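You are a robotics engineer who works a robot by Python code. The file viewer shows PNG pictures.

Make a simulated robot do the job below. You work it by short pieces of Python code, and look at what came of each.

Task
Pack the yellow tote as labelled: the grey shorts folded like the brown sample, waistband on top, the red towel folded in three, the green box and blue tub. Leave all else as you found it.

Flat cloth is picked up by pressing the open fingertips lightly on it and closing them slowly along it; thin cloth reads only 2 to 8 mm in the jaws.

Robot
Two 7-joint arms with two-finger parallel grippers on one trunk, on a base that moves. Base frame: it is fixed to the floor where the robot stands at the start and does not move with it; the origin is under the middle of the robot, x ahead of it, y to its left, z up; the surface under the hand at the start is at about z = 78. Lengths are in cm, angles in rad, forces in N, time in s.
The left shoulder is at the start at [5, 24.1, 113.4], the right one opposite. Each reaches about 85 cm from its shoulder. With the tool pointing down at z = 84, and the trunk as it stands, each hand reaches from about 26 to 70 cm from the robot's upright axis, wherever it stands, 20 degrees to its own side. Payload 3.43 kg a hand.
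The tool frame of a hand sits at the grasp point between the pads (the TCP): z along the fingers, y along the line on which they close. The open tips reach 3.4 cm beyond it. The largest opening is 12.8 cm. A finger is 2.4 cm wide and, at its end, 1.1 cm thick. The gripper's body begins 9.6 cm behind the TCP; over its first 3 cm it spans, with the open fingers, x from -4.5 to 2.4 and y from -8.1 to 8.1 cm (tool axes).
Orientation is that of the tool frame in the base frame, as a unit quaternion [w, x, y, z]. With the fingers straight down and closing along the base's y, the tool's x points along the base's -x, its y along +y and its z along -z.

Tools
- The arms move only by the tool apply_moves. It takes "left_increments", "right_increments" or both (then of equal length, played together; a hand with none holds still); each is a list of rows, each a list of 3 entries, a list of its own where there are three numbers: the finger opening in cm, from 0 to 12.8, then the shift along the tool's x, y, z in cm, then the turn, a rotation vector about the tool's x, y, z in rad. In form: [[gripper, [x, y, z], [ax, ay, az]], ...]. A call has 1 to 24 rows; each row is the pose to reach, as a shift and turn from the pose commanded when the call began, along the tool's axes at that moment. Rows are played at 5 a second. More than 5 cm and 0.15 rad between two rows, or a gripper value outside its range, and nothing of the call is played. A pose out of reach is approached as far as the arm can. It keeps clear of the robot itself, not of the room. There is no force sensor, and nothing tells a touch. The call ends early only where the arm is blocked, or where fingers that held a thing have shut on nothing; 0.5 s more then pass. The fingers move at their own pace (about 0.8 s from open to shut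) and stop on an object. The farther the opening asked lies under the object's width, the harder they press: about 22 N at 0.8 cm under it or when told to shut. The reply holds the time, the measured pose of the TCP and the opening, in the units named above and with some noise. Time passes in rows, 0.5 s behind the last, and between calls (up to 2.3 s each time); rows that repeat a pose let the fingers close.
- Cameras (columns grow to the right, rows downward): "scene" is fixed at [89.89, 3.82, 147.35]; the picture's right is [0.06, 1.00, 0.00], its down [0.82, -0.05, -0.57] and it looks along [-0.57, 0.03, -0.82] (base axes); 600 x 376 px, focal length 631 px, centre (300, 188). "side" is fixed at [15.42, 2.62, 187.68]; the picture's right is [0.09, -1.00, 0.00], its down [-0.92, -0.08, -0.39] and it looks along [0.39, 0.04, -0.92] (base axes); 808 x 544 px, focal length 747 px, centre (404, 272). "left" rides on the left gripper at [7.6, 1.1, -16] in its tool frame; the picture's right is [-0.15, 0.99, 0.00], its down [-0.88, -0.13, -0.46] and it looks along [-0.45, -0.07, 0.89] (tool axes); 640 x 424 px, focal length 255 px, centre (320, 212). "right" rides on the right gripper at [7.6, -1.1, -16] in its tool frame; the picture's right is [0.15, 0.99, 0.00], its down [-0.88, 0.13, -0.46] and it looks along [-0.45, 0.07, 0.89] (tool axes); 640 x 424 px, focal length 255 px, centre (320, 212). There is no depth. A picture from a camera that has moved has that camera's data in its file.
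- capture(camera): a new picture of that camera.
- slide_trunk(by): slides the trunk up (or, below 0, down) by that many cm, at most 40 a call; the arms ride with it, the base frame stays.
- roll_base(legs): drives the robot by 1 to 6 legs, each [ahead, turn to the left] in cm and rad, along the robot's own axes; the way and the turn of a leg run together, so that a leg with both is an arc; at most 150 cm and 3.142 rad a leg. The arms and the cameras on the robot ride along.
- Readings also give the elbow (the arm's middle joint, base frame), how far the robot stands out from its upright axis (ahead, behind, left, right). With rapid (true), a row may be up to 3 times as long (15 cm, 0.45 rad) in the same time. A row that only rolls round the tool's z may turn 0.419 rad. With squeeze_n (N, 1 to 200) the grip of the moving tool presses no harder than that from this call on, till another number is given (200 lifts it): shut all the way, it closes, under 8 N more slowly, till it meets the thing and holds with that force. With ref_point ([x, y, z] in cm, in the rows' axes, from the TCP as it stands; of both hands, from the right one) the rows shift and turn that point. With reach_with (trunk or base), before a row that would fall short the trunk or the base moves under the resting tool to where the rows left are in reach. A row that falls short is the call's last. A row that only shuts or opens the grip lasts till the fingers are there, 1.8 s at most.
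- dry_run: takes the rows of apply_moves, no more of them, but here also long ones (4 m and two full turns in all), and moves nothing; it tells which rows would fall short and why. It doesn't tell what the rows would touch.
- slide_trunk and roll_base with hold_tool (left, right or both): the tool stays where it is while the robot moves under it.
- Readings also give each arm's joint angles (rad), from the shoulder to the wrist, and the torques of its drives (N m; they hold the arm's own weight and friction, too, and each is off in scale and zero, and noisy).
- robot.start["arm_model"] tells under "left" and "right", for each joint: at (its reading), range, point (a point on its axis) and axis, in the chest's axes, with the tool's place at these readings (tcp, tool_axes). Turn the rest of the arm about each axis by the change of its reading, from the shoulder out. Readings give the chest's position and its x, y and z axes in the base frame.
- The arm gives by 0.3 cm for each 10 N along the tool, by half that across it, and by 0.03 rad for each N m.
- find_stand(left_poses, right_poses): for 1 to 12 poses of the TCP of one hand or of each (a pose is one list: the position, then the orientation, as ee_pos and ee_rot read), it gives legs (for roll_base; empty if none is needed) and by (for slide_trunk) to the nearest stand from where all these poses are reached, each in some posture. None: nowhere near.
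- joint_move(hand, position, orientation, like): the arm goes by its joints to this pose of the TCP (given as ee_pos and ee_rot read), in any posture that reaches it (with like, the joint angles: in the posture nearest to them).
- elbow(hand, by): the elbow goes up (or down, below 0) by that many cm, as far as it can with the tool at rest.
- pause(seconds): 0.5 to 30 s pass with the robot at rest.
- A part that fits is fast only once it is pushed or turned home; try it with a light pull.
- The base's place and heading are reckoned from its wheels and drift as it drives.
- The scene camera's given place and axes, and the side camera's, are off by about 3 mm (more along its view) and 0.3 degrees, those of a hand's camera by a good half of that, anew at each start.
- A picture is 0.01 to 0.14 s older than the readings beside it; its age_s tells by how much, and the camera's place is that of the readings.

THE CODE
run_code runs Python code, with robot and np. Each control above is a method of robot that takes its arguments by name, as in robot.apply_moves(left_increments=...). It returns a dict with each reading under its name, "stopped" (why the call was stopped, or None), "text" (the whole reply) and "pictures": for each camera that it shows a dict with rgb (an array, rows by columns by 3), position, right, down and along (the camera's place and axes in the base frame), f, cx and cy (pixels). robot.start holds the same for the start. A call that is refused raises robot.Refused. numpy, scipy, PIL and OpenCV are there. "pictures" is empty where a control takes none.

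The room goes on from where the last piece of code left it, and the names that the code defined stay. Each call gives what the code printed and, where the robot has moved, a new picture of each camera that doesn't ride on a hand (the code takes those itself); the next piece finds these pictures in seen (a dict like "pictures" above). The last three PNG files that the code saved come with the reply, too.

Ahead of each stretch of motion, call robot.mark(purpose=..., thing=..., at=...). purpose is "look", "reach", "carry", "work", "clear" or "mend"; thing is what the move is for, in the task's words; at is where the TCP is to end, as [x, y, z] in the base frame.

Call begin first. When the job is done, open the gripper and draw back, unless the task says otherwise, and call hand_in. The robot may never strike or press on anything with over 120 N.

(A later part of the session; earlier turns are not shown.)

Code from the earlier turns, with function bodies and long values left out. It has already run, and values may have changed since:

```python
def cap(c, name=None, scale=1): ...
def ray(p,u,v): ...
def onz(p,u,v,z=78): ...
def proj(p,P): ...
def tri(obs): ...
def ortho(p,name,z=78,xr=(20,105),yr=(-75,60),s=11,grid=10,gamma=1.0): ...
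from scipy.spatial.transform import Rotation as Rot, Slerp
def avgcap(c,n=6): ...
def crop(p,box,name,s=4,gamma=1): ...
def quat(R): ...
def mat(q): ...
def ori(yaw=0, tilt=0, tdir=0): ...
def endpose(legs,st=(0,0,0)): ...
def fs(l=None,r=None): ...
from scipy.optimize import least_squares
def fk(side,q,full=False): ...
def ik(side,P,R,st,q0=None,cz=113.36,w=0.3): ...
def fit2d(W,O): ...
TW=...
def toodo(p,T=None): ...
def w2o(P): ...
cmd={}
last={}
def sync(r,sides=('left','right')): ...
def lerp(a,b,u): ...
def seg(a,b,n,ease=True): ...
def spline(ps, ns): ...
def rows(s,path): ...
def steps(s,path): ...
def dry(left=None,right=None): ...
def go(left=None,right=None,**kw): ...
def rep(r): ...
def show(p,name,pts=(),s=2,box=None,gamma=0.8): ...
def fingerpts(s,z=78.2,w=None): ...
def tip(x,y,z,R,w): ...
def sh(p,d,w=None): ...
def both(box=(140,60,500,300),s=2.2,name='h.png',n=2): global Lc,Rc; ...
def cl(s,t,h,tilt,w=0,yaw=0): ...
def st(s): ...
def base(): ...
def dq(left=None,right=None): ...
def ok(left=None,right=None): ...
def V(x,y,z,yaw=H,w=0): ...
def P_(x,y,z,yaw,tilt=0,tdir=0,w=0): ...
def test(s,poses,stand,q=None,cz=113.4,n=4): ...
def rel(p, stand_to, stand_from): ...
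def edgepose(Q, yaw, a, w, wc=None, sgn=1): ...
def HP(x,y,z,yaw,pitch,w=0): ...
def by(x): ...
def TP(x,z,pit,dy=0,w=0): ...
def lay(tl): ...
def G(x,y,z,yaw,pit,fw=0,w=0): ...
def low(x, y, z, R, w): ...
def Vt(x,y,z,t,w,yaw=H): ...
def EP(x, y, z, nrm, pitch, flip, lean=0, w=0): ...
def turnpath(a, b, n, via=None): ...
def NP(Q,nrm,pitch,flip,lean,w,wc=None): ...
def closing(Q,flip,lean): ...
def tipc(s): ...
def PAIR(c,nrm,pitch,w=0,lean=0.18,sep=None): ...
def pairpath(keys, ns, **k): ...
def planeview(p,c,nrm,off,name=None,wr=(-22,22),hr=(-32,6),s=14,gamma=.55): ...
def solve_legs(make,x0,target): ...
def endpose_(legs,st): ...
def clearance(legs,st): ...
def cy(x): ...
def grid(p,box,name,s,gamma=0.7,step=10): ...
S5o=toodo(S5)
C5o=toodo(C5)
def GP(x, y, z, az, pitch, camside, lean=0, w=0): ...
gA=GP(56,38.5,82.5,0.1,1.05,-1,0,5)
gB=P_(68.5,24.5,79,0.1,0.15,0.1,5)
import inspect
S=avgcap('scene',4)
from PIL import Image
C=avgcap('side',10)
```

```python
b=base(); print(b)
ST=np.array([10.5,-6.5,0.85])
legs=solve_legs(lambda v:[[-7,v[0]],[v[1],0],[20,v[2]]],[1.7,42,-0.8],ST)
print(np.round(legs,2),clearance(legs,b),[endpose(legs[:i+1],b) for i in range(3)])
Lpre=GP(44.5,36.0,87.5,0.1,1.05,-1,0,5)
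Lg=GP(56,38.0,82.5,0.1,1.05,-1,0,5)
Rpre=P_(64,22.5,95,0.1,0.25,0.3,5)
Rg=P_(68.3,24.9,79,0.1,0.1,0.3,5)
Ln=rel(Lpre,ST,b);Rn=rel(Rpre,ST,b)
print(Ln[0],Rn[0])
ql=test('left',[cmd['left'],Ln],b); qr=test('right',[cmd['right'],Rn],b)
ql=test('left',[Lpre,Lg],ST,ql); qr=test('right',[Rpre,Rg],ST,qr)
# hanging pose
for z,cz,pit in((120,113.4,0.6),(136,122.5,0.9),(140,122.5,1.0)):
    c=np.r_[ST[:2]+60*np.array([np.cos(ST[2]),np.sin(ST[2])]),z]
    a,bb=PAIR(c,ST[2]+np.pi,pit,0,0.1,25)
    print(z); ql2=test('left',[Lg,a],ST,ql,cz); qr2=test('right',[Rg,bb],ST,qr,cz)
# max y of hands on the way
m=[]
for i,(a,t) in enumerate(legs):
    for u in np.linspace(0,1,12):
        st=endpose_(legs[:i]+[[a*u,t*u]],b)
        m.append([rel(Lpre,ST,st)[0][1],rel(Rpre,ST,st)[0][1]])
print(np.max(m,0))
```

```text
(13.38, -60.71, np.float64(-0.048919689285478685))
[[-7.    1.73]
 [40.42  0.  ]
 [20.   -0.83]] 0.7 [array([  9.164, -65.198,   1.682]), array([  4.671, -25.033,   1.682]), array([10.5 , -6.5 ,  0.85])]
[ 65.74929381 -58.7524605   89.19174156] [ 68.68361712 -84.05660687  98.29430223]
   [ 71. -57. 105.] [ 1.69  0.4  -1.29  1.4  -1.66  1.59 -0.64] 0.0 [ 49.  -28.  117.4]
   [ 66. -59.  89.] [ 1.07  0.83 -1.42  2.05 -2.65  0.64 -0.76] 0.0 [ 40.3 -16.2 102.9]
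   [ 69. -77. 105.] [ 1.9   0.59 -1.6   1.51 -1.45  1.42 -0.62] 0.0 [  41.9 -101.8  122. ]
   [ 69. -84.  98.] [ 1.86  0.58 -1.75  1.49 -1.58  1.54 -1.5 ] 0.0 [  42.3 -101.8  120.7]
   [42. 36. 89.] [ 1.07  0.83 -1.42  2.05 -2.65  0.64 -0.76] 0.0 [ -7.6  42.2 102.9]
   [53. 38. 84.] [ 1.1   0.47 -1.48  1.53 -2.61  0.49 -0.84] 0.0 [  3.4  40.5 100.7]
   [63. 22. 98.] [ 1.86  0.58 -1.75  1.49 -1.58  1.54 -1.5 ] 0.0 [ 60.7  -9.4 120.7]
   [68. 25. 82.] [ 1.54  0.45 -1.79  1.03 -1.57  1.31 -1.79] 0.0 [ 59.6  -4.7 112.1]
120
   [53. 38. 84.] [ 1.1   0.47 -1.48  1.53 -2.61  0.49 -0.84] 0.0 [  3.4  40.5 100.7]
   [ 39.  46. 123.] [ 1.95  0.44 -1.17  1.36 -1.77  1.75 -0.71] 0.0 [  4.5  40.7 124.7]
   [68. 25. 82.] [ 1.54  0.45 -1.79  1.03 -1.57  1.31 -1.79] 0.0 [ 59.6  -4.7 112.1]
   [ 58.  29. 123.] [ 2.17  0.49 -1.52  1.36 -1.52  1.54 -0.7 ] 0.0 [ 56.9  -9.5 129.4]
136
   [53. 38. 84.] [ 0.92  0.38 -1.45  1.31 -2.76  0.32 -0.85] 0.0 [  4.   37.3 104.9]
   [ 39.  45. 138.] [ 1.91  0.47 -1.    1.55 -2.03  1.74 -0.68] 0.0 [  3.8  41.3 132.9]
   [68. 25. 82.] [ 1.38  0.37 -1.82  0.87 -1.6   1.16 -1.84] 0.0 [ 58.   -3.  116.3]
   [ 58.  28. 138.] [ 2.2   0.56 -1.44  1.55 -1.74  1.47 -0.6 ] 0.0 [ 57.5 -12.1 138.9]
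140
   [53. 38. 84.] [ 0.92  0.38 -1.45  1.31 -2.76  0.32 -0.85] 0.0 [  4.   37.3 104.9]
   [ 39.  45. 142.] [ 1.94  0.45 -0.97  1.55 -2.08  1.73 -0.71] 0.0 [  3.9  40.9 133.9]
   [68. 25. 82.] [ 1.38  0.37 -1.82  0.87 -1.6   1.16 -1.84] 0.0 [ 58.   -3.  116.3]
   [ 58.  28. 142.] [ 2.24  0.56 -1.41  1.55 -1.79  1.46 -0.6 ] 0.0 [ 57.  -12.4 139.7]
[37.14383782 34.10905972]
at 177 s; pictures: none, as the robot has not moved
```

```python
legs=solve_legs(lambda v:[[-13,v[0]],[v[1],0],[20,v[2]]],[1.7,42,-0.8],ST)
print(np.round(legs,2),clearance(legs,b),[endpose(legs[:i+1],b) for i in range(3)])
Lpre=GP(44.5,36.0,88.5,0.1,1.05,-1,0,5)
Ln=rel(Lpre,ST,b);Rn=rel(Rpre,ST,b)
pl_=seg(cmd['left'],Ln,10);pr_=seg(cmd['right'],Rn,10)
if clearance(legs,b)>2.0 and ok(pl_,pr_):
    robot.mark(purpose='reach',thing='red towel',at=[53.0,38.0,84.0])
    r=go(pl_,pr_)
    r=robot.roll_base(legs=[[float(a),float(t)] for a,t in legs]); sync(r); print(r['text'])
    both((0,0,640,424),1.3)
```

```text
[[-13.     1.65]
 [ 43.95   0.  ]
 [ 20.    -0.75]] 3.5 [array([  5.109, -68.812,   1.599]), array([  3.869, -24.876,   1.599]), array([10.5 , -6.5 ,  0.85])]
left 1.98 0.119 10; right 1.27 0.114 10; every row is in reach
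t 179.3 chest [13.37, -60.69, 113.29]
left [65.75, -58.81, 90.17] err [ 0.   -0.06 -0.02] rot [-0.005 -0.005  0.   ] w 5.04 elb [40.5, -16.1, 103.5] tq [11.42, 0.72, 6.93, 1.72, -0.35, -0.66, 0.03]
right [68.68, -84.04, 98.32] err [-0.    0.02  0.03] rot [-0.     0.001 -0.   ] w 4.94 elb [42.4, -101.7, 120.6] tq [14.25, -1.04, 5.86, -2.21, -0.16, -0.03, -0.15]
t: 188.2
left_ee_pos: [37.03, 36.83, 90.16]
left_ee_rot: [-0.377, 0.65, -0.571, 0.33]
left_width: 5.04
left_joint angles: [1.133, 0.841, -1.454, 2.063, -2.627, 0.642, -0.738]
left_joint torques: [11.54, 0.18, 7.2, 1.79, -0.51, -0.65, 0.07]
left_elbow: [-12.2, 42.1, 104.1]
right_ee_pos: [59.02, 24.05, 98.28]
right_ee_rot: [0.119, -0.066, 0.99, 0.033]
right_width: 4.94
right_joint angles: [1.857, 0.585, -1.745, 1.492, -1.578, 1.543, -1.501]
right_joint torques: [14.45, -1.32, 5.75, -2.1, -0.35, 0.02, 0.04]
right_elbow: [57.6, -7.6, 120.5]
trunk travel left (down, up): [-30.4, 9.7]
robot x, y, heading: [7.29, -6.39, 0.885]
stands out: [60.0, 28.0, 52.0, 46.0]
chest position: [7.39, -6.47, 113.28]
chest axes: [[0.6339, 0.7734, 0.0], [-0.7734, 0.6339, 0.0001], [0.0001, 0.0, 1.0]]
at 188 s; pictures: scene, side, h.png
```

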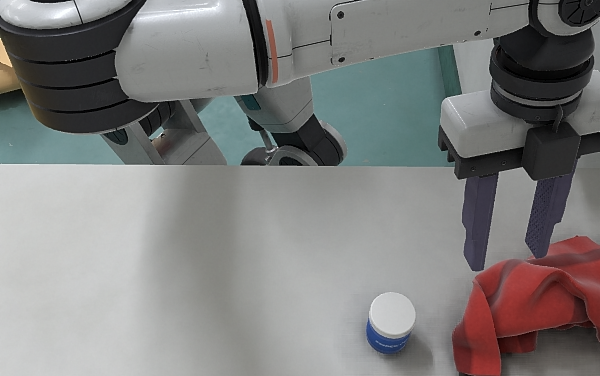

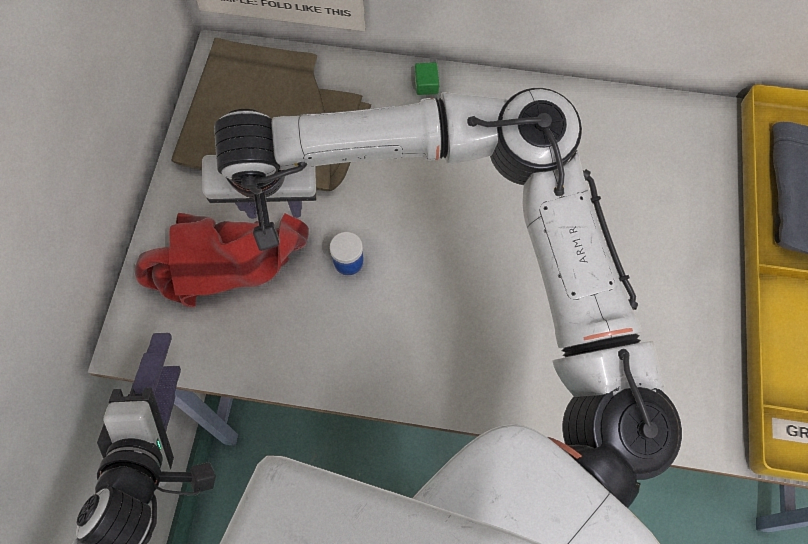

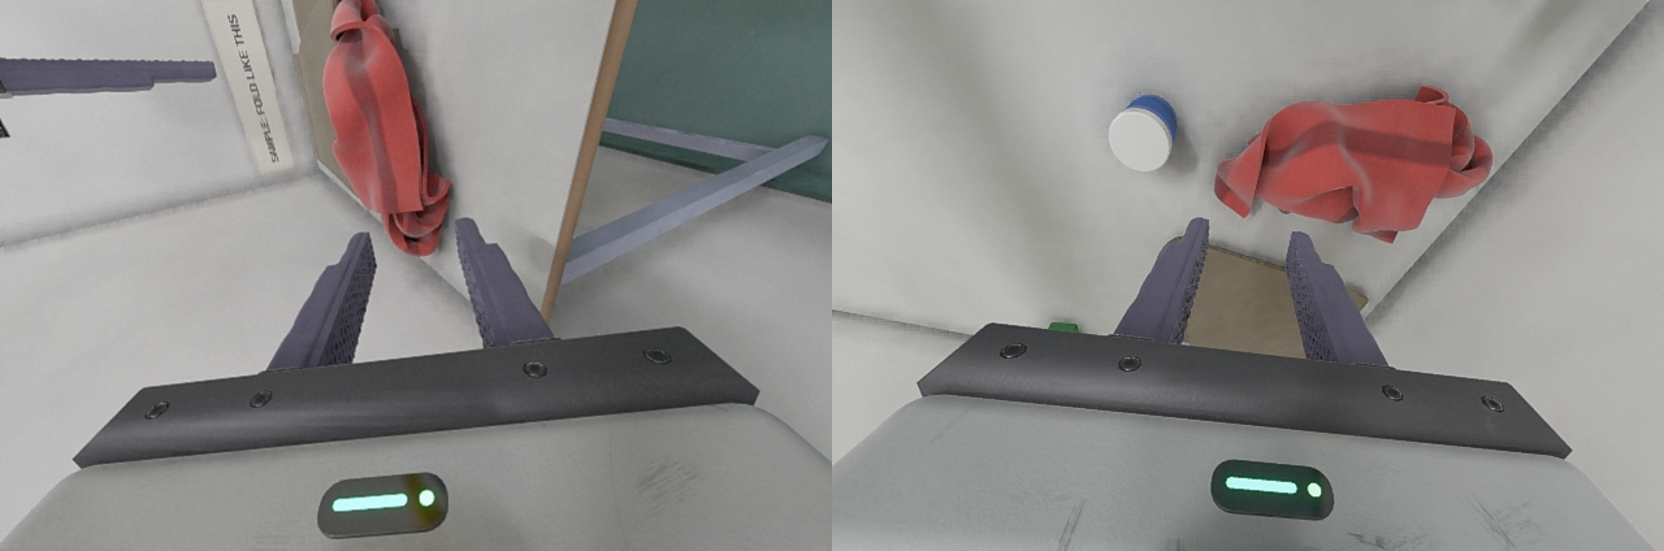

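```python
L6=avgcap('left',8);R6=avgcap('right',8);C6=avgcap('side',6);S6=avgcap('scene',4)
grid(L6,(230,0,370,210),'l.png',6)
grid(R6,(200,50,520,200),'r.png',4.5)
grid(C6,(120,190,380,400),'c.png',5)
```

```text
at 188 s; pictures: l.png, r.png, c.png
```

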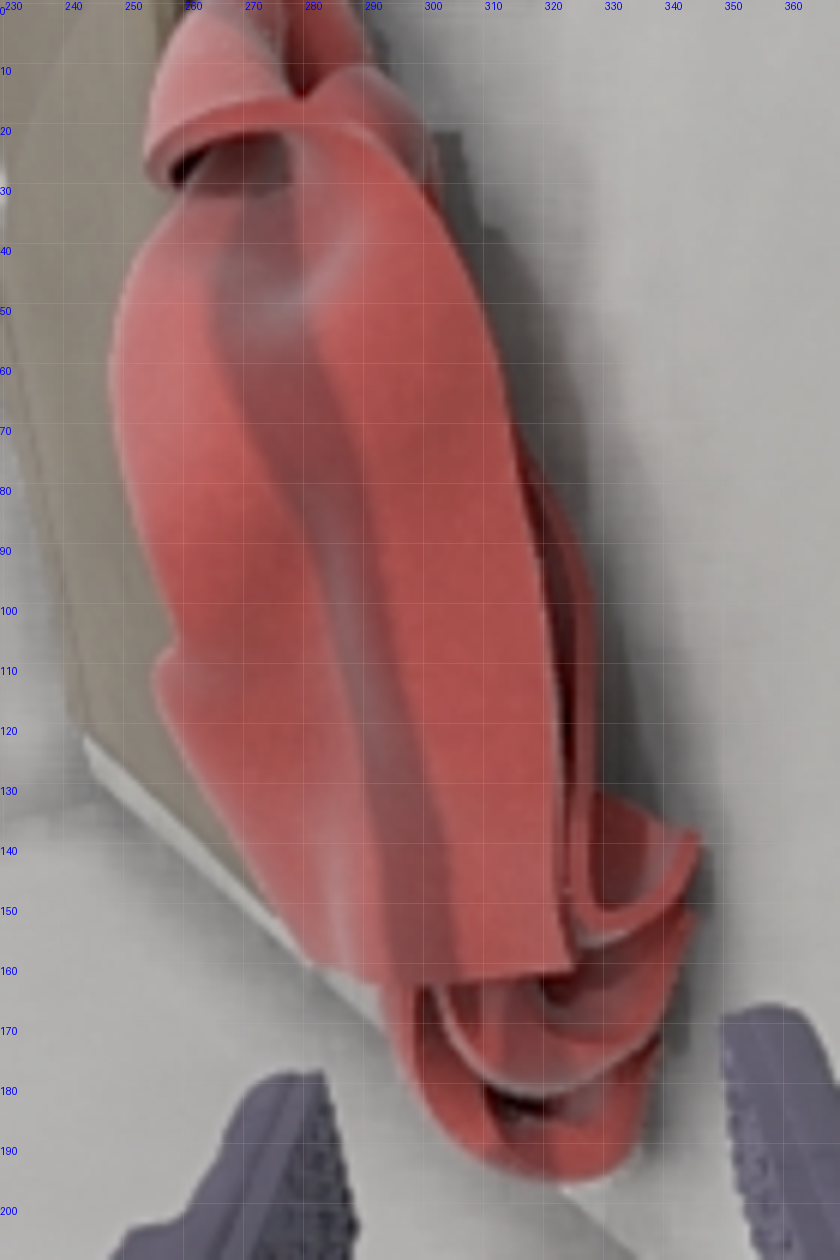

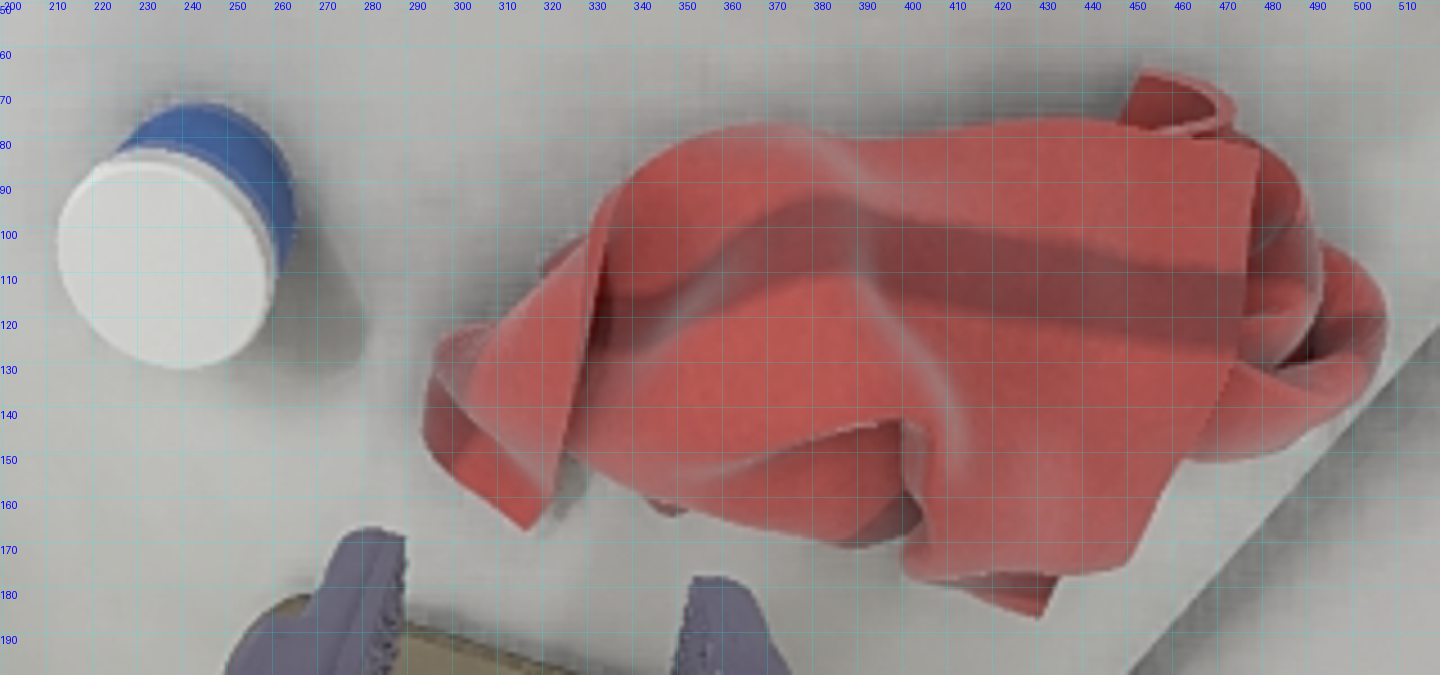

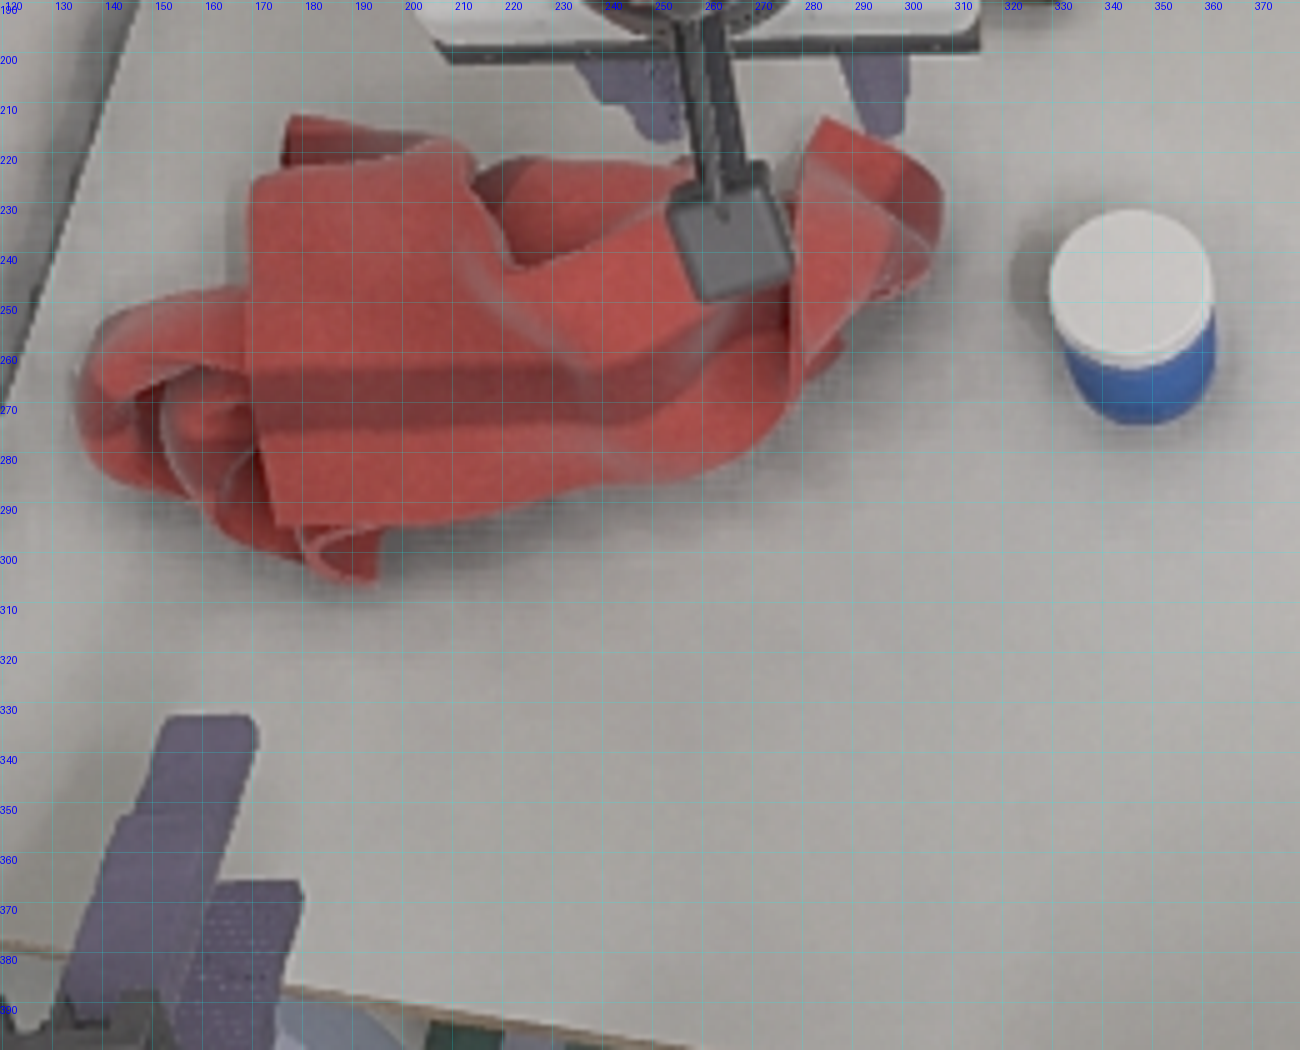

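```python
obs={'A':[(L6,324,161),(R6,479,82.5),('C',174.5,294)],
'curl':[(L6,345,138.5),(R6,453,65.5),('C',194.5,305.5)],
's1':[(L6,305.5,162.5),(R6,476,110),('C',171.5,275.5)],
's2':[(L6,296,163.5),(R6,475,128.5),('C',169,263)],
'B':[(R6,316.5,166.5),('C',284,213)],
'tub':[(R6,234.5,108.5),('C',344.5,245.5)],
'far':[(R6,430,186),('C',177.5,212.5)]}
def mk(v): return (Rot.from_euler('z',v[0]).as_matrix(),np.array([v[1],v[2],0]))
def res(v,pr=False):
    Co=toodo(C6,mk(v)); out=[]
    for k,o in obs.items():
        oo=[(Co if isinstance(p,str) else p,u,w) for p,u,w in o]; X,_=tri(oo)
        e=np.concatenate([proj(p,X)-[u,w] for p,u,w in oo]); out.append(e)
        if k=='tub': out.append([3*(X[2]-83.3)])
        if pr: print(k,np.round(X,2),np.round(e,1))
    return np.concatenate(out)
s=least_squares(res,[-0.011,0,-0.5]); print(s.x); res(s.x,True)
TW=mk(s.x); C6o=toodo(C6); S6o=toodo(S6)
# fingertips check
for side in('left','right'):
    P,R,w=cmd[side]
    for sg in(1,-1):
        T=P+3.4*R[:,2]+sg*(w/2+0.5)*R[:,1]; print(side,sg,np.round(proj(C6o,T),1),np.round(proj(S6o,T),1))
print(L6['position'],R6['position'])
```

```text
[-0.01124259 -3.04788732 -0.43184308]
A [50.68 40.05 81.81] [ 0.1 -0.3  0.5  0.1  0.1 -0. ]
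curl [50.19 37.74 78.8 ] [ 0.1 -0.1 -0.1 -0.7 -0.4 -0.4]
s1 [53.04 40.58 83.35] [-0.  -0.1  0.   0.  -0.2  0.1]
s2 [54.7  41.14 84.11] [-0.4  0.5 -1.4 -0.3 -0.5  0.2]
B [67.1  26.1  79.18] [-0.3 -0.5 -0.4 -0.3]
tub [59.96 14.98 83.7 ] [ 0.1 -0.1 -0.  -0. ]
far [64.29 42.28 82.03] [-0.2  0.3 -0.1  0.4]
left 1 [170.4 365.9] [548.7 135.1]
left -1 [161. 334.] [573.9 126.1]
right 1 [250.3 208.1] [543.9 249.3]
right -1 [293.6 206.9] [483.1 262.4]
[23.78 27.41 97.08] [ 48.15  20.74 111.86]
at 188 s; pictures: none, as the robot has not moved
```

```python
def curve3d(pa,ptsa,pb,polyb,zr=(77,88)):
    polyb=np.array(polyb,float); t=np.linspace(0,len(polyb)-1,400); pb_=np.c_[np.interp(t,range(len(polyb)),polyb[:,0]),np.interp(t,range(len(polyb)),polyb[:,1])]
    out=[]
    for u,v in ptsa:
        zs=np.linspace(*zr,400); X=np.array([onz(pa,u,v,z) for z in zs]); uv=proj(pb,X)
        d=np.linalg.norm(uv[:,None]-pb_[None],axis=2); i,j=np.unravel_index(d.argmin(),d.shape)
        out.append(X[i]); print((u,v),np.round(X[i],2),np.round(pb_[j],1),round(d.min(),2))
    return np.array(out)
Ltop=[(324,161),(322,150),(321.5,135),(321,120),(320,105),(318.3,90),(315.5,75),(312.5,60),(307,45),(300,30),(290,20)]
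E1=curve3d(R6,[(479,82.5),(465,80),(450,77),(435,75.5),(420,77),(405,79.5),(390,80.5),(370,77),(350,81)],L6,Ltop)
E2=curve3d(C6o,[(174.5,294),(190,294.5),(205,294),(220,291),(235,287),(250,285.5),(265,282)],L6,Ltop)
print('curl')
E3=curve3d(R6,[(453,65.5),(465,68.5),(473,74),(468,78),(460,79)],L6,[(345,138.5),(341,147),(335,153.5),(329,155),(325.5,151),(324.5,140),(325,130)])
print('B from R6',[np.round(onz(R6,316.5,166.5,z),2) for z in(79,80,81)],[np.round(onz(C6o,284,213,z),2) for z in(79,80,81)])
grid(S6,(430,220,600,376),'s.png',6)
for z in (79,80,81): print(np.round(proj(S6o,onz(R6,316.5,166.5,z)),1))
print(np.round(proj(S6o,np.array([59.96,14.98,83.7])),1))
a=L6['rgb'].astype(float)
for v in (80,90,100,110,120,130,140): print(v,a[v,314:333,0].astype(int))
```

```text
(479, 82.5) [50.69 39.96 81.85] [323.8 160.2] 0.09
(465, 80) [50.9  38.32 81.85] [321.9 147.3] 0.0
(450, 77) [51.11 36.69 81.63] [321.4 133.4] 0.1
(435, 75.5) [51.46 35.17 81.36] [321.  119.9] 0.13
(420, 77) [52.09 33.83 80.97] [320.1 106.7] 0.03
(405, 79.5) [52.82 32.49 80.61] [318.7  93.6] 0.08
(390, 80.5) [53.41 30.96 80.45] [316.2  78.9] 0.05
(370, 77) [53.64 28.56 80.75] [310.9  55.6] 0.12
(350, 81) [54.55 26.48 81.16] [301.9  34.2] 0.1
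(174.5, 294) [50.66 40.05 81.85] [324. 161.] 0.14
(190, 294.5) [50.74 37.67 81.91] [321.7 142.4] 0.15
(205, 294) [51.14 35.53 81.55] [321.1 123.6] 0.06
(220, 291) [52.   33.49 81.03] [319.9 104.1] 0.16
(235, 287) [52.99 31.42 80.61] [317.1  83.8] 0.16
(250, 285.5) [53.38 29.13 80.72] [312.7  61.2] 0.05
(265, 282) [53.89 26.76 81.38] [303.2  36.8] 0.15
curl
(453, 65.5) [50.06 36.28 81.74] [324.9 132.1] 0.06
(465, 68.5) [50.07 38.79 79.76] [339.6 148.5] 0.07
(473, 74) [50.18 38.96 81.55] [327.3 153.1] 0.02
(468, 78) [50.79 39.57 80.06] [334.9 153.5] 0.05
(460, 79) [51.01 38.03 81.33] [324.9 143.9] 0.05
B from R6 [array([67.27, 26.19, 79.  ]), array([66.68, 26.03, 80.  ]), array([66.1 , 25.86, 81.  ])] [array([67.13, 26.07, 79.  ]), array([66.63, 25.85, 80.  ]), array([66.12, 25.63, 81.  ])]
[507.4 386.6]
[507.  378.4]
[506.6 370. ]
[399.6 312.5]
80 [140 134  96  50  45  53  48  48  46  44  47  46  48  53  70  80  87  91
  96]
90 [138 139 139 135 111  58  39  38  44  61  64  61  60  53  57  61  65  70
  76]
100 [140 143 144 144 144 137 102  50  36  36  38  51  66  66  61  53  46  48
  56]
110 [141 140 141 141 142 141 137 120  56  28  29  39  68  70  65  51  39  38
  39]
120 [145 145 144 143 142 141 140 136 126  54  11  36  78  79  70  44  32  31
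  31]
130 [143 144 144 142 140 141 140 135 118 100  50  51  81  83  70  42  30  28
  27]
140 [145 144 144 143 143 142 142 138 107  98  80 110 113 108  67  52  53  54
  56]
at 188 s; pictures: s.png
```

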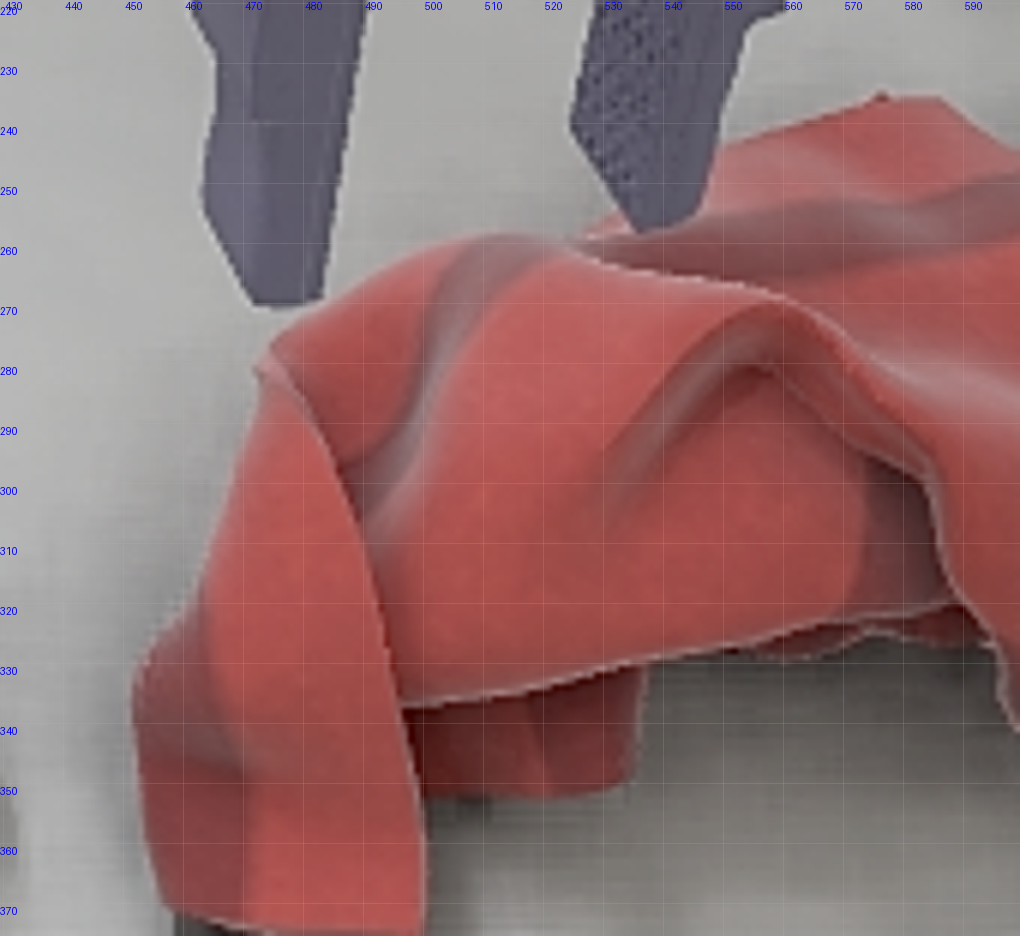

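```python
S6c=dict(S6o); S6c['cx']=S6o['cx']-7.3; S6c['cy']=S6o['cy']+1.0
print(np.round(proj(S6c,np.array([59.96,14.98,83.7])),1), np.round(proj(S6c,np.array([50.68,40.05,81.8])),1))
Sed=[(499.5,378),(499.5,360),(497,340),(493,320),(488,303),(481,288),(474,280)]
EB=curve3d(R6,[(316.5,166.5),(322,158),(324.5,149),(327,138),(330,122),(333,108)],S6c,Sed)
EB2=curve3d(C6o,[(284,213),(280,222),(278.5,232),(278,245),(278,262)],S6c,Sed)
print('long edge')
Sl=[(499.5,378),(480,375),(468,373),(457,370),(453,360)]
curve3d(R6,[(310,162),(303,157),(297,152),(293.5,145)],S6c,Sl)
curve3d(C6o,[(292,217),(299,220),(305,224),(308,230)],S6c,Sl);
```

```text
[392.3 313.5] [584.8 234.8]
(316.5, 166.5) [64.72 25.47 83.37] [498.4 350.8] 0.02
(322, 158) [65.13 26.39 80.06] [499.5 364.7] 0.01
(324.5, 149) [62.22 25.79 83.12] [494.8 328.9] 0.04
(327, 138) [60.4  25.53 83.95] [490.1 310.2] 0.08
(330, 122) [58.49 25.29 83.97] [483.8 294. ] 0.05
(333, 108) [57.17 25.25 83.29] [479.1 285.8] 0.08
(284, 213) [62.65 24.1  87.89] [491.8 315.8] 0.06
(280, 222) [62.55 25.15 84.94] [494.1 325.6] 0.03
(278.5, 232) [60.75 25.08 85.13] [489.7 308.9] 0.04
(278, 245) [58.66 24.89 84.94] [482.7 291.7] 0.07
(278, 262) [56.51 24.81 83.42] [474.2 280.2] 0.08
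long edge
(310, 162) [66.27 24.96 79.92] [488.7 376.3] 0.1
(303, 157) [65.9  23.84 79.67] [477.1 374.5] 0.05
(297, 152) [65.53 22.87 79.37] [467.  372.7] 0.04
(293.5, 145) [64.99 22.21 78.65] [458.5 370.4] 0.03
(292, 217) [66.1  24.5  79.81] [483.9 375.6] 0.07
(299, 220) [65.75 23.33 79.62] [472.  373.7] 0.09
(305, 224) [65.28 22.34 79.26] [461.3 371.2] 0.09
(308, 230) [64.21 21.7  79.34] [453.6 361.6] 0.05
at 188 s; pictures: none, as the robot has not moved
```

```python
for uv in((500,351),(510,352),(533,349),(536,332)):
    print(uv,[np.round(onz(S6c,*uv,z),1) for z in(78.3,79.3,80.3)])
print(tri([(S6c,533,349),(R6,349,163.5),(C6o,256,221)]))
print('arch edge')
curve3d(S6c,[(498,337),(510,336),(525,332),(545,328),(565,323)],R6,[(325,150),(335,155),(347,160),(365,165),(390,170.5),(402,166)]);
for k in('L3','L4','R4','L0'):
    p=globals()[k]; print(k,np.round(p['position'],1))
crop(R6,(280,110,370,180),'r.png',12,0.6)
```

```text
(500, 351) [array([63. , 27.5, 78.3]), array([63.3, 27.1, 79.3]), array([63.7, 26.8, 80.3])]
(510, 352) [array([63.2, 28.6, 78.3]), array([63.5, 28.2, 79.3]), array([63.9, 27.8, 80.3])]
(533, 349) [array([63. , 31.3, 78.3]), array([63.4, 30.8, 79.3]), array([63.7, 30.4, 80.3])]
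(536, 332) [array([61.1, 32.2, 78.3]), array([61.4, 31.8, 79.3]), array([61.8, 31.3, 80.3])]
(array([64.13135432, 29.84746715, 81.53168244]), [array([-0.6, -0. ]), array([-0.2, -0.3]), array([-0.7, -0.3])])
arch edge
(498, 337) [62.81 26.23 82.24] [326.3 150.6] 0.02
(510, 336) [62.92 27.41 82.6 ] [335. 155.] 0.07
(525, 332) [62.83 28.87 83.26] [346.5 159.8] 0.03
(545, 328) [62.69 30.95 83.67] [362.7 164.3] 0.11
(565, 323) [62.43 33.06 84.06] [379.3 168.1] 0.04
L3 [77.6  5.5 96.7]
L4 [ 46.7  34.3 115.3]
R4 [ 50.    5.2 108.3]
L0 [ 44.   25.2 107.9]
at 188 s; pictures: r.png
```

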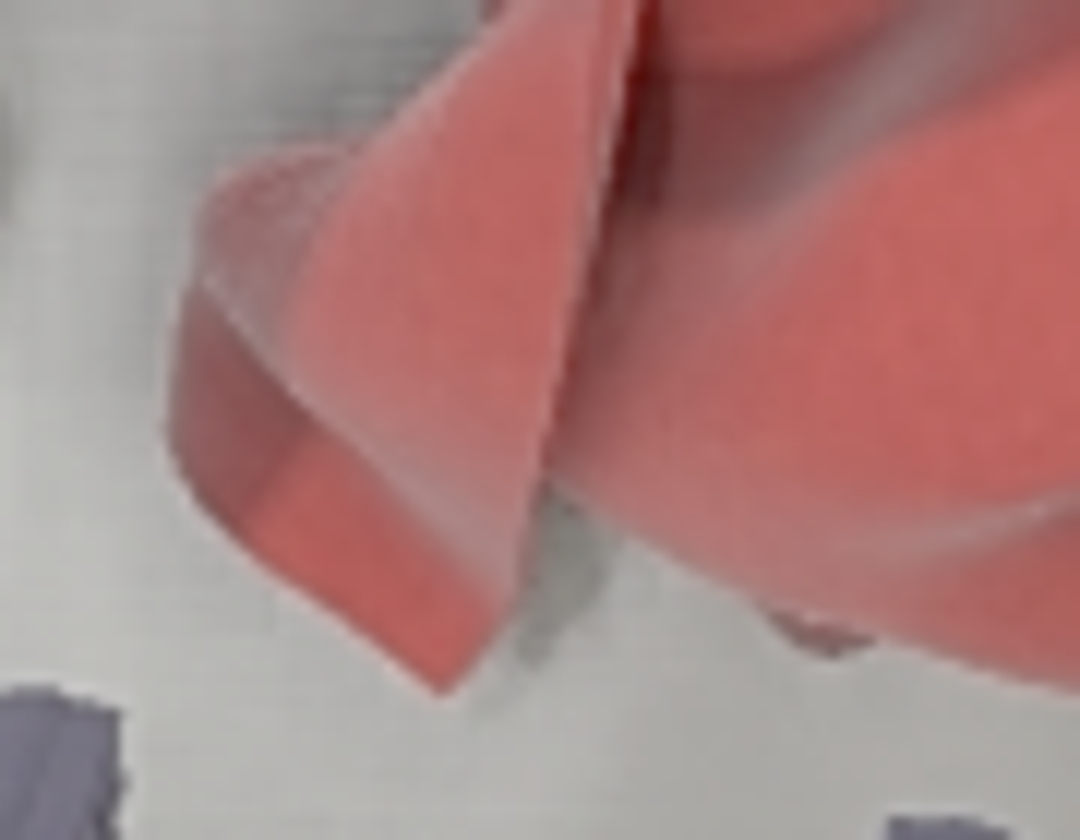

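```python
def LP(Q,az,pitch,w,roll=0,wc=None):
    # left hand: lower finger's pad tip edge at Q
    R=GP(0,0,0,az,pitch,-1,0,w)[1]; R=Rot.from_rotvec(R[:,2]*roll).as_matrix()@R
    up=R[:,1]*np.sign(R[2,1])
    return (np.array(Q,float)+up*w/2-3.4*R[:,2],R,w if wc is None else wc)
La=LP((45.5,36.0,81.8),0.0,1.15,4)
print(np.round(La[1],2))
QB=np.array([64.65,23.2,79.0])
Rab=edgepose(QB+[0,0,6.5],-0.12,0.1,4.6); Rg=edgepose(QB,-0.12,0.1,4.6)
print(np.round(Rg[1],2), Rg[0])
b=base()
test('left',[cmd['left'],La,LP((52,36,81),0,1.15,4),LP((53.5,37.3,82.5),0,1.15,4)],b); test('right',[cmd['right'],Rab,Rg],b)
pr_=spline([cmd['right'],Rab],[8]); pl_=spline([cmd['left'],La],[8])
if ok(pl_,pr_):
    robot.mark(purpose='reach',thing='red towel',at=np.round(Rg[0],1).tolist())
    r=go(pl_,pr_)
    L7=avgcap('left',6);R7=avgcap('right',6)
    grid(L7,(230,0,400,230),'l.png',5); grid(R7,(230,90,430,240),'r.png',6)
```

```text
[[-0.   -0.41  0.91]
 [-1.    0.    0.  ]
 [-0.   -0.91 -0.41]]
[[-0.99  0.12 -0.01]
 [ 0.12  0.99 -0.1 ]
 [ 0.   -0.1  -1.  ]] [64.96459688 25.8090447  82.1533973 ]
   [37. 37. 90.] [ 1.13  0.84 -1.45  2.06 -2.63  0.64 -0.74] 0.0 [-12.2  42.1 104.2]
   [43. 36. 85.] [ 1.04  0.66 -1.5   1.75 -2.72  0.33 -0.81] 0.0 [ -7.4  41.  100.6]
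   [50. 36. 84.] [ 1.1   0.45 -1.54  1.5  -2.66  0.29 -0.83] 0.0 [ -0.9  40.  100.5]
   [51. 37. 86.] [ 1.2   0.42 -1.6   1.44 -2.57  0.26 -0.84] 0.0 [  0.7  40.5 102.7]
   [59. 24. 98.] [ 1.85  0.59 -1.75  1.49 -1.58  1.54 -1.5 ] 0.0 [ 57.6  -7.6 120.6]
   [65. 26. 89.] [ 1.61  0.33 -1.75  0.72 -1.44  1.59 -1.75] 0.0 [ 54.5   0.2 114.2]
   [65. 26. 82.] [ 1.5   0.3  -1.77  0.66 -1.46  1.48 -1.77] 0.0 [ 53.9   0.8 110.9]
left 1.01 0.021 8; right 1.43 0.049 8; every row is in reach
t 190.4 chest [7.4, -6.45, 113.32]
left [43.27, 35.99, 84.98] err [ 0.06 -0.01 -0.03] rot [ 0.004 -0.004  0.001] w 3.95 elb [-7.71, 40.3, 99.1] tq [12.55, 0.86, 7.15, 2.78, -0.24, -0.81, 0.08]
right [64.96, 25.81, 88.61] err [-0.    0.   -0.04] rot [-0.004  0.002 -0.002] w 4.63 elb [54.4, 0.3, 114.2] tq [17.98, 0.77, 3.74, -1.06, -0.13, 0.02, 0.05]
at 190 s; pictures: scene, side, l.png, r.png
```

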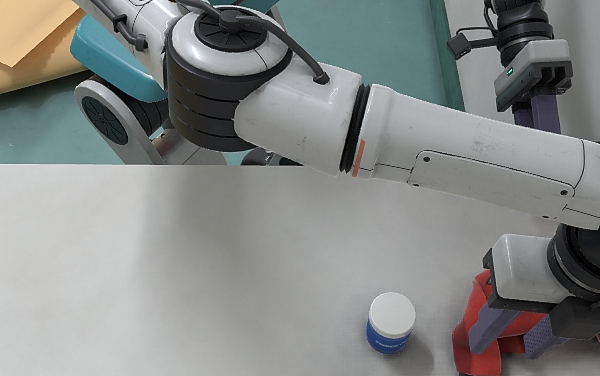

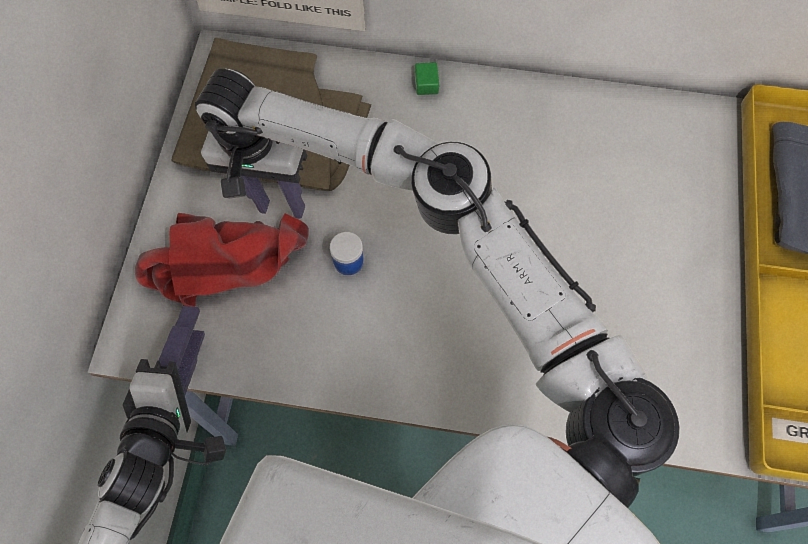

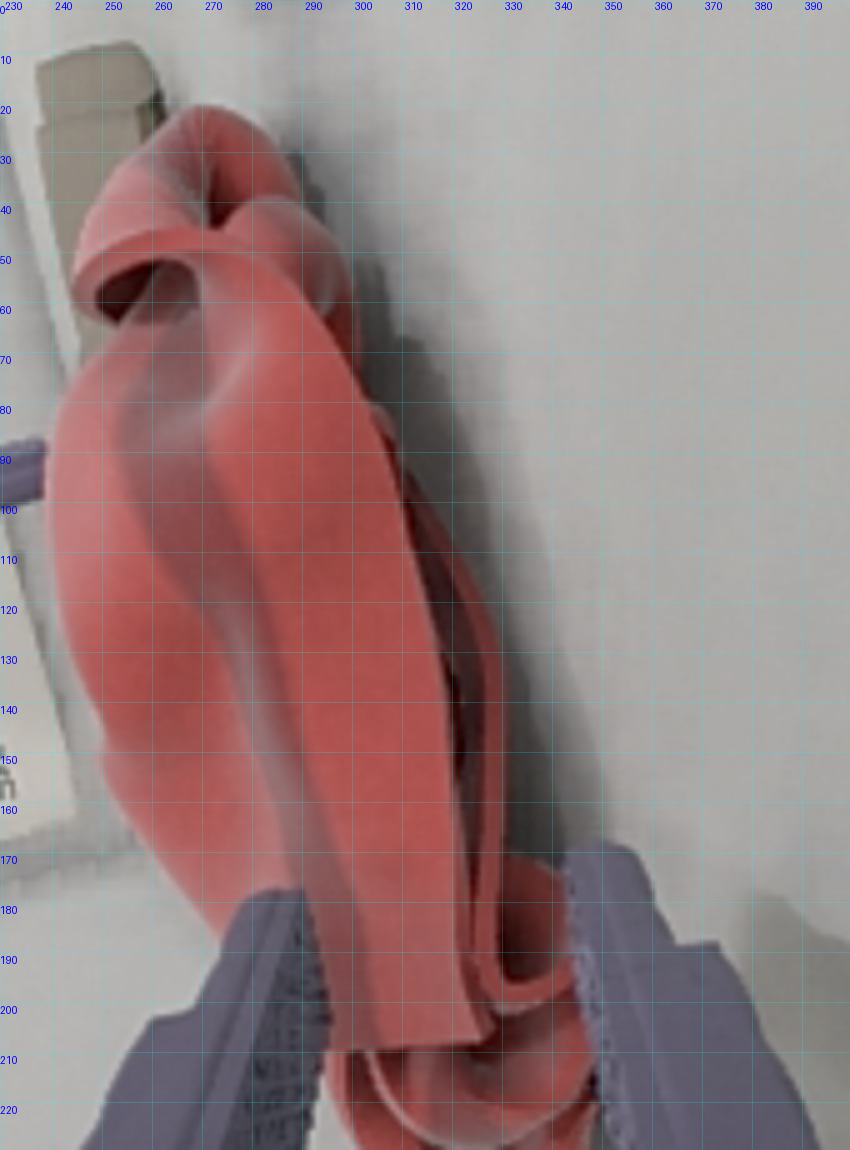

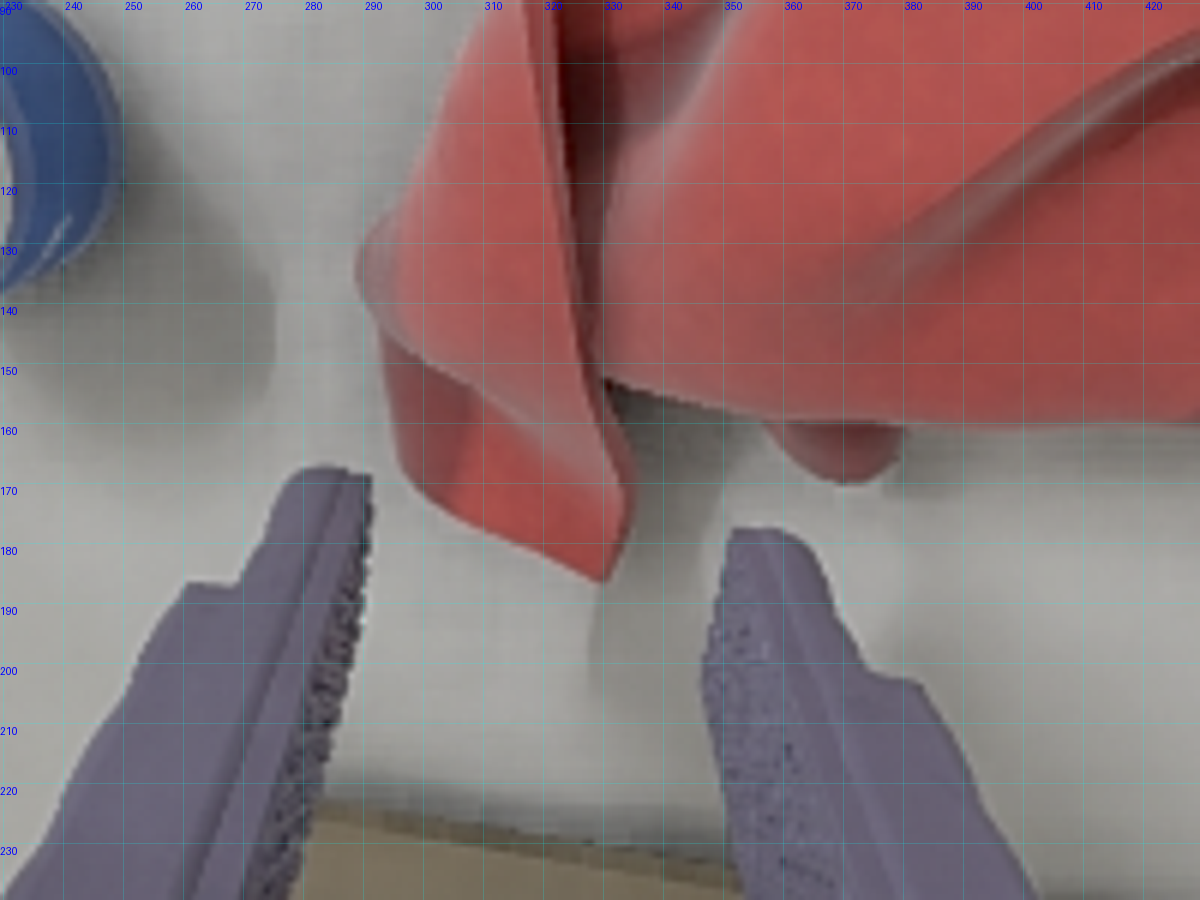

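```python
print(tri([(R7,329.5,186),(R6,316.5,166.5),(C6o,284,213)]))
print(tri([(R7,304,174),(R6,302,156),(C6o,299.5,220),(S6c,468,373)]))
print(tri([(R7,370,169.5),(R6,349,163.5),(C6o,256,221)]))
curve3d(R7,[(333.5,173),(331,163),(327,152),(324,135),(321,115)],R6,[(316.5,166.5),(322,158),(324.5,149),(327,138),(330,122),(333,108)])
curve3d(R7,[(333.5,173),(331,163),(327,152),(324,135),(321,115)],S6c,Sed)
print('A',tri([(L7,326,208),(L6,324,161),(R6,479,82.5),(C6o,174.5,294)]))
for P in E1[:6]: print(np.round(P,2),np.round(proj(L7,P),1))
print('2nd layer top edge')
curve3d(L7,[(325,185),(326,170),(326.5,155),(326.5,140),(325,125),(321,112)],L6,[(324.5,148),(324.5,140),(325.3,130),(325.5,120),(325.5,110),(325,100),(322.5,90),(318,78)]);
for z in (79,):
    for sg in(1,-1):
        for sx in(1,-1):
            T=Rg[0]+3.4*Rg[1][:,2]+sg*2.3*Rg[1][:,1]+sx*1.2*Rg[1][:,0]; print(np.round(T,1),np.round(proj(R7,T)))
```

```text
(array([66.70790511, 25.95777023, 79.88708725]), [array([0. , 0.1]), array([-0.5, -0.4]), array([-0.5, -0.1])])
(array([65.70252948, 23.27625164, 79.61446241]), [array([0.1, 0.5]), array([-2.5, -1.4]), array([-0.2,  0.3]), array([3.5, 0.2])])
(array([64.13416049, 29.75751972, 81.5978806 ]), [array([ 1. , -0.9]), array([-0.8, -0.1]), array([-0.2, -0.4])])
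(333.5, 173) [65.16 26.31 80.28] [321.4 158.9] 0.06
(331, 163) [63.8  26.09 81.63] [322.9 154.8] 0.03
(327, 152) [62.46 25.79 83.15] [324.  150.9] 0.04
(324, 135) [60.95 25.56 83.97] [326.  142.5] 0.03
(321, 115) [59.43 25.34 84.5 ] [328.2 131.9] 0.06
(333.5, 173) [65.15 26.31 80.34] [499.5 364.2] 0.08
(331, 163) [63.77 26.1  81.77] [497.9 347.2] 0.05
(327, 152) [62.48 25.79 83.09] [495.3 331.3] 0.05
(324, 135) [60.96 25.56 83.89] [491.6 315.3] 0.05
(321, 115) [59.45 25.32 84.31] [486.9 300.7] 0.06
A (array([50.6937411 , 40.10824486, 81.7443279 ]), [array([-0.5, -0.7]), array([ 0.5, -0. ]), array([0.6, 0.1]), array([-0.2,  0. ])])
[50.69 39.96 81.85] [324.4 206.4]
[50.9  38.32 81.85] [321.3 191.5]
[51.11 36.69 81.63] [320.  175.3]
[51.46 35.17 81.36] [318.8 159.1]
[52.09 33.83 80.97] [317.7 143.8]
[52.82 32.49 80.61] [316.  128.5]
2nd layer top edge
(325, 185) [51.34 37.95 81.16] [324.5 142.2] 0.05
(326, 170) [52.01 36.65 80.53] [325.3 129.8] 0.07
(326.5, 155) [52.86 35.37 79.87] [325.5 117.2] 0.05
(326.5, 140) [53.77 34.06 79.23] [325.2 104.4] 0.03
(325, 125) [55.63 32.82 78.35] [322.9  91.4] 0.02
(321, 112) [57.33 31.58 77.88] [318.6  79.7] 0.07
[64.  27.9 78.5] [350. 158.]
[66.4 27.6 78.5] [346. 180.]
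[63.5 23.3 79. ] [306. 151.]
[65.8 23.1 79. ] [303. 174.]
at 190 s; pictures: none, as the robot has not moved
```

```python
QB=np.array([64.8,23.2,78.95])
Rg=edgepose(QB,-0.15,0.1,4.6)
pr_=seg(cmd['right'],Rg,6)+[edgepose(QB+[0,0,0.0],-0.15,0.1,w) for w in np.linspace(4.6,0.4,8)[1:]]+[edgepose(QB+[0,0,0.0],-0.15,0.1,0.35,0)]
if ok(None,pr_):
    r=go(None,pr_)
    both((230,60,430,260),4)
```

```text
right 1.34 0.006 14; every row is in reach
t 193.7 chest [7.38, -6.46, 113.32]
left [43.25, 36.0, 85.0] err [ 0.04  0.   -0.01] rot [ 0.005 -0.002  0.003] w 3.95 elb [-7.71, 40.3, 99.1] tq [12.32, -0.18, 6.87, 2.81, -0.21, -0.91, -0.02]
right [64.96, 23.67, 82.39] err [ 0.08 -0.04  0.07] rot [-0.    -0.001  0.002] w 0.34 elb [55.8, -2.0, 111.4] tq [16.49, -0.37, 4.26, -1.63, 0.08, 0.01, -0.09]
at 194 s; pictures: scene, side, h.png
```

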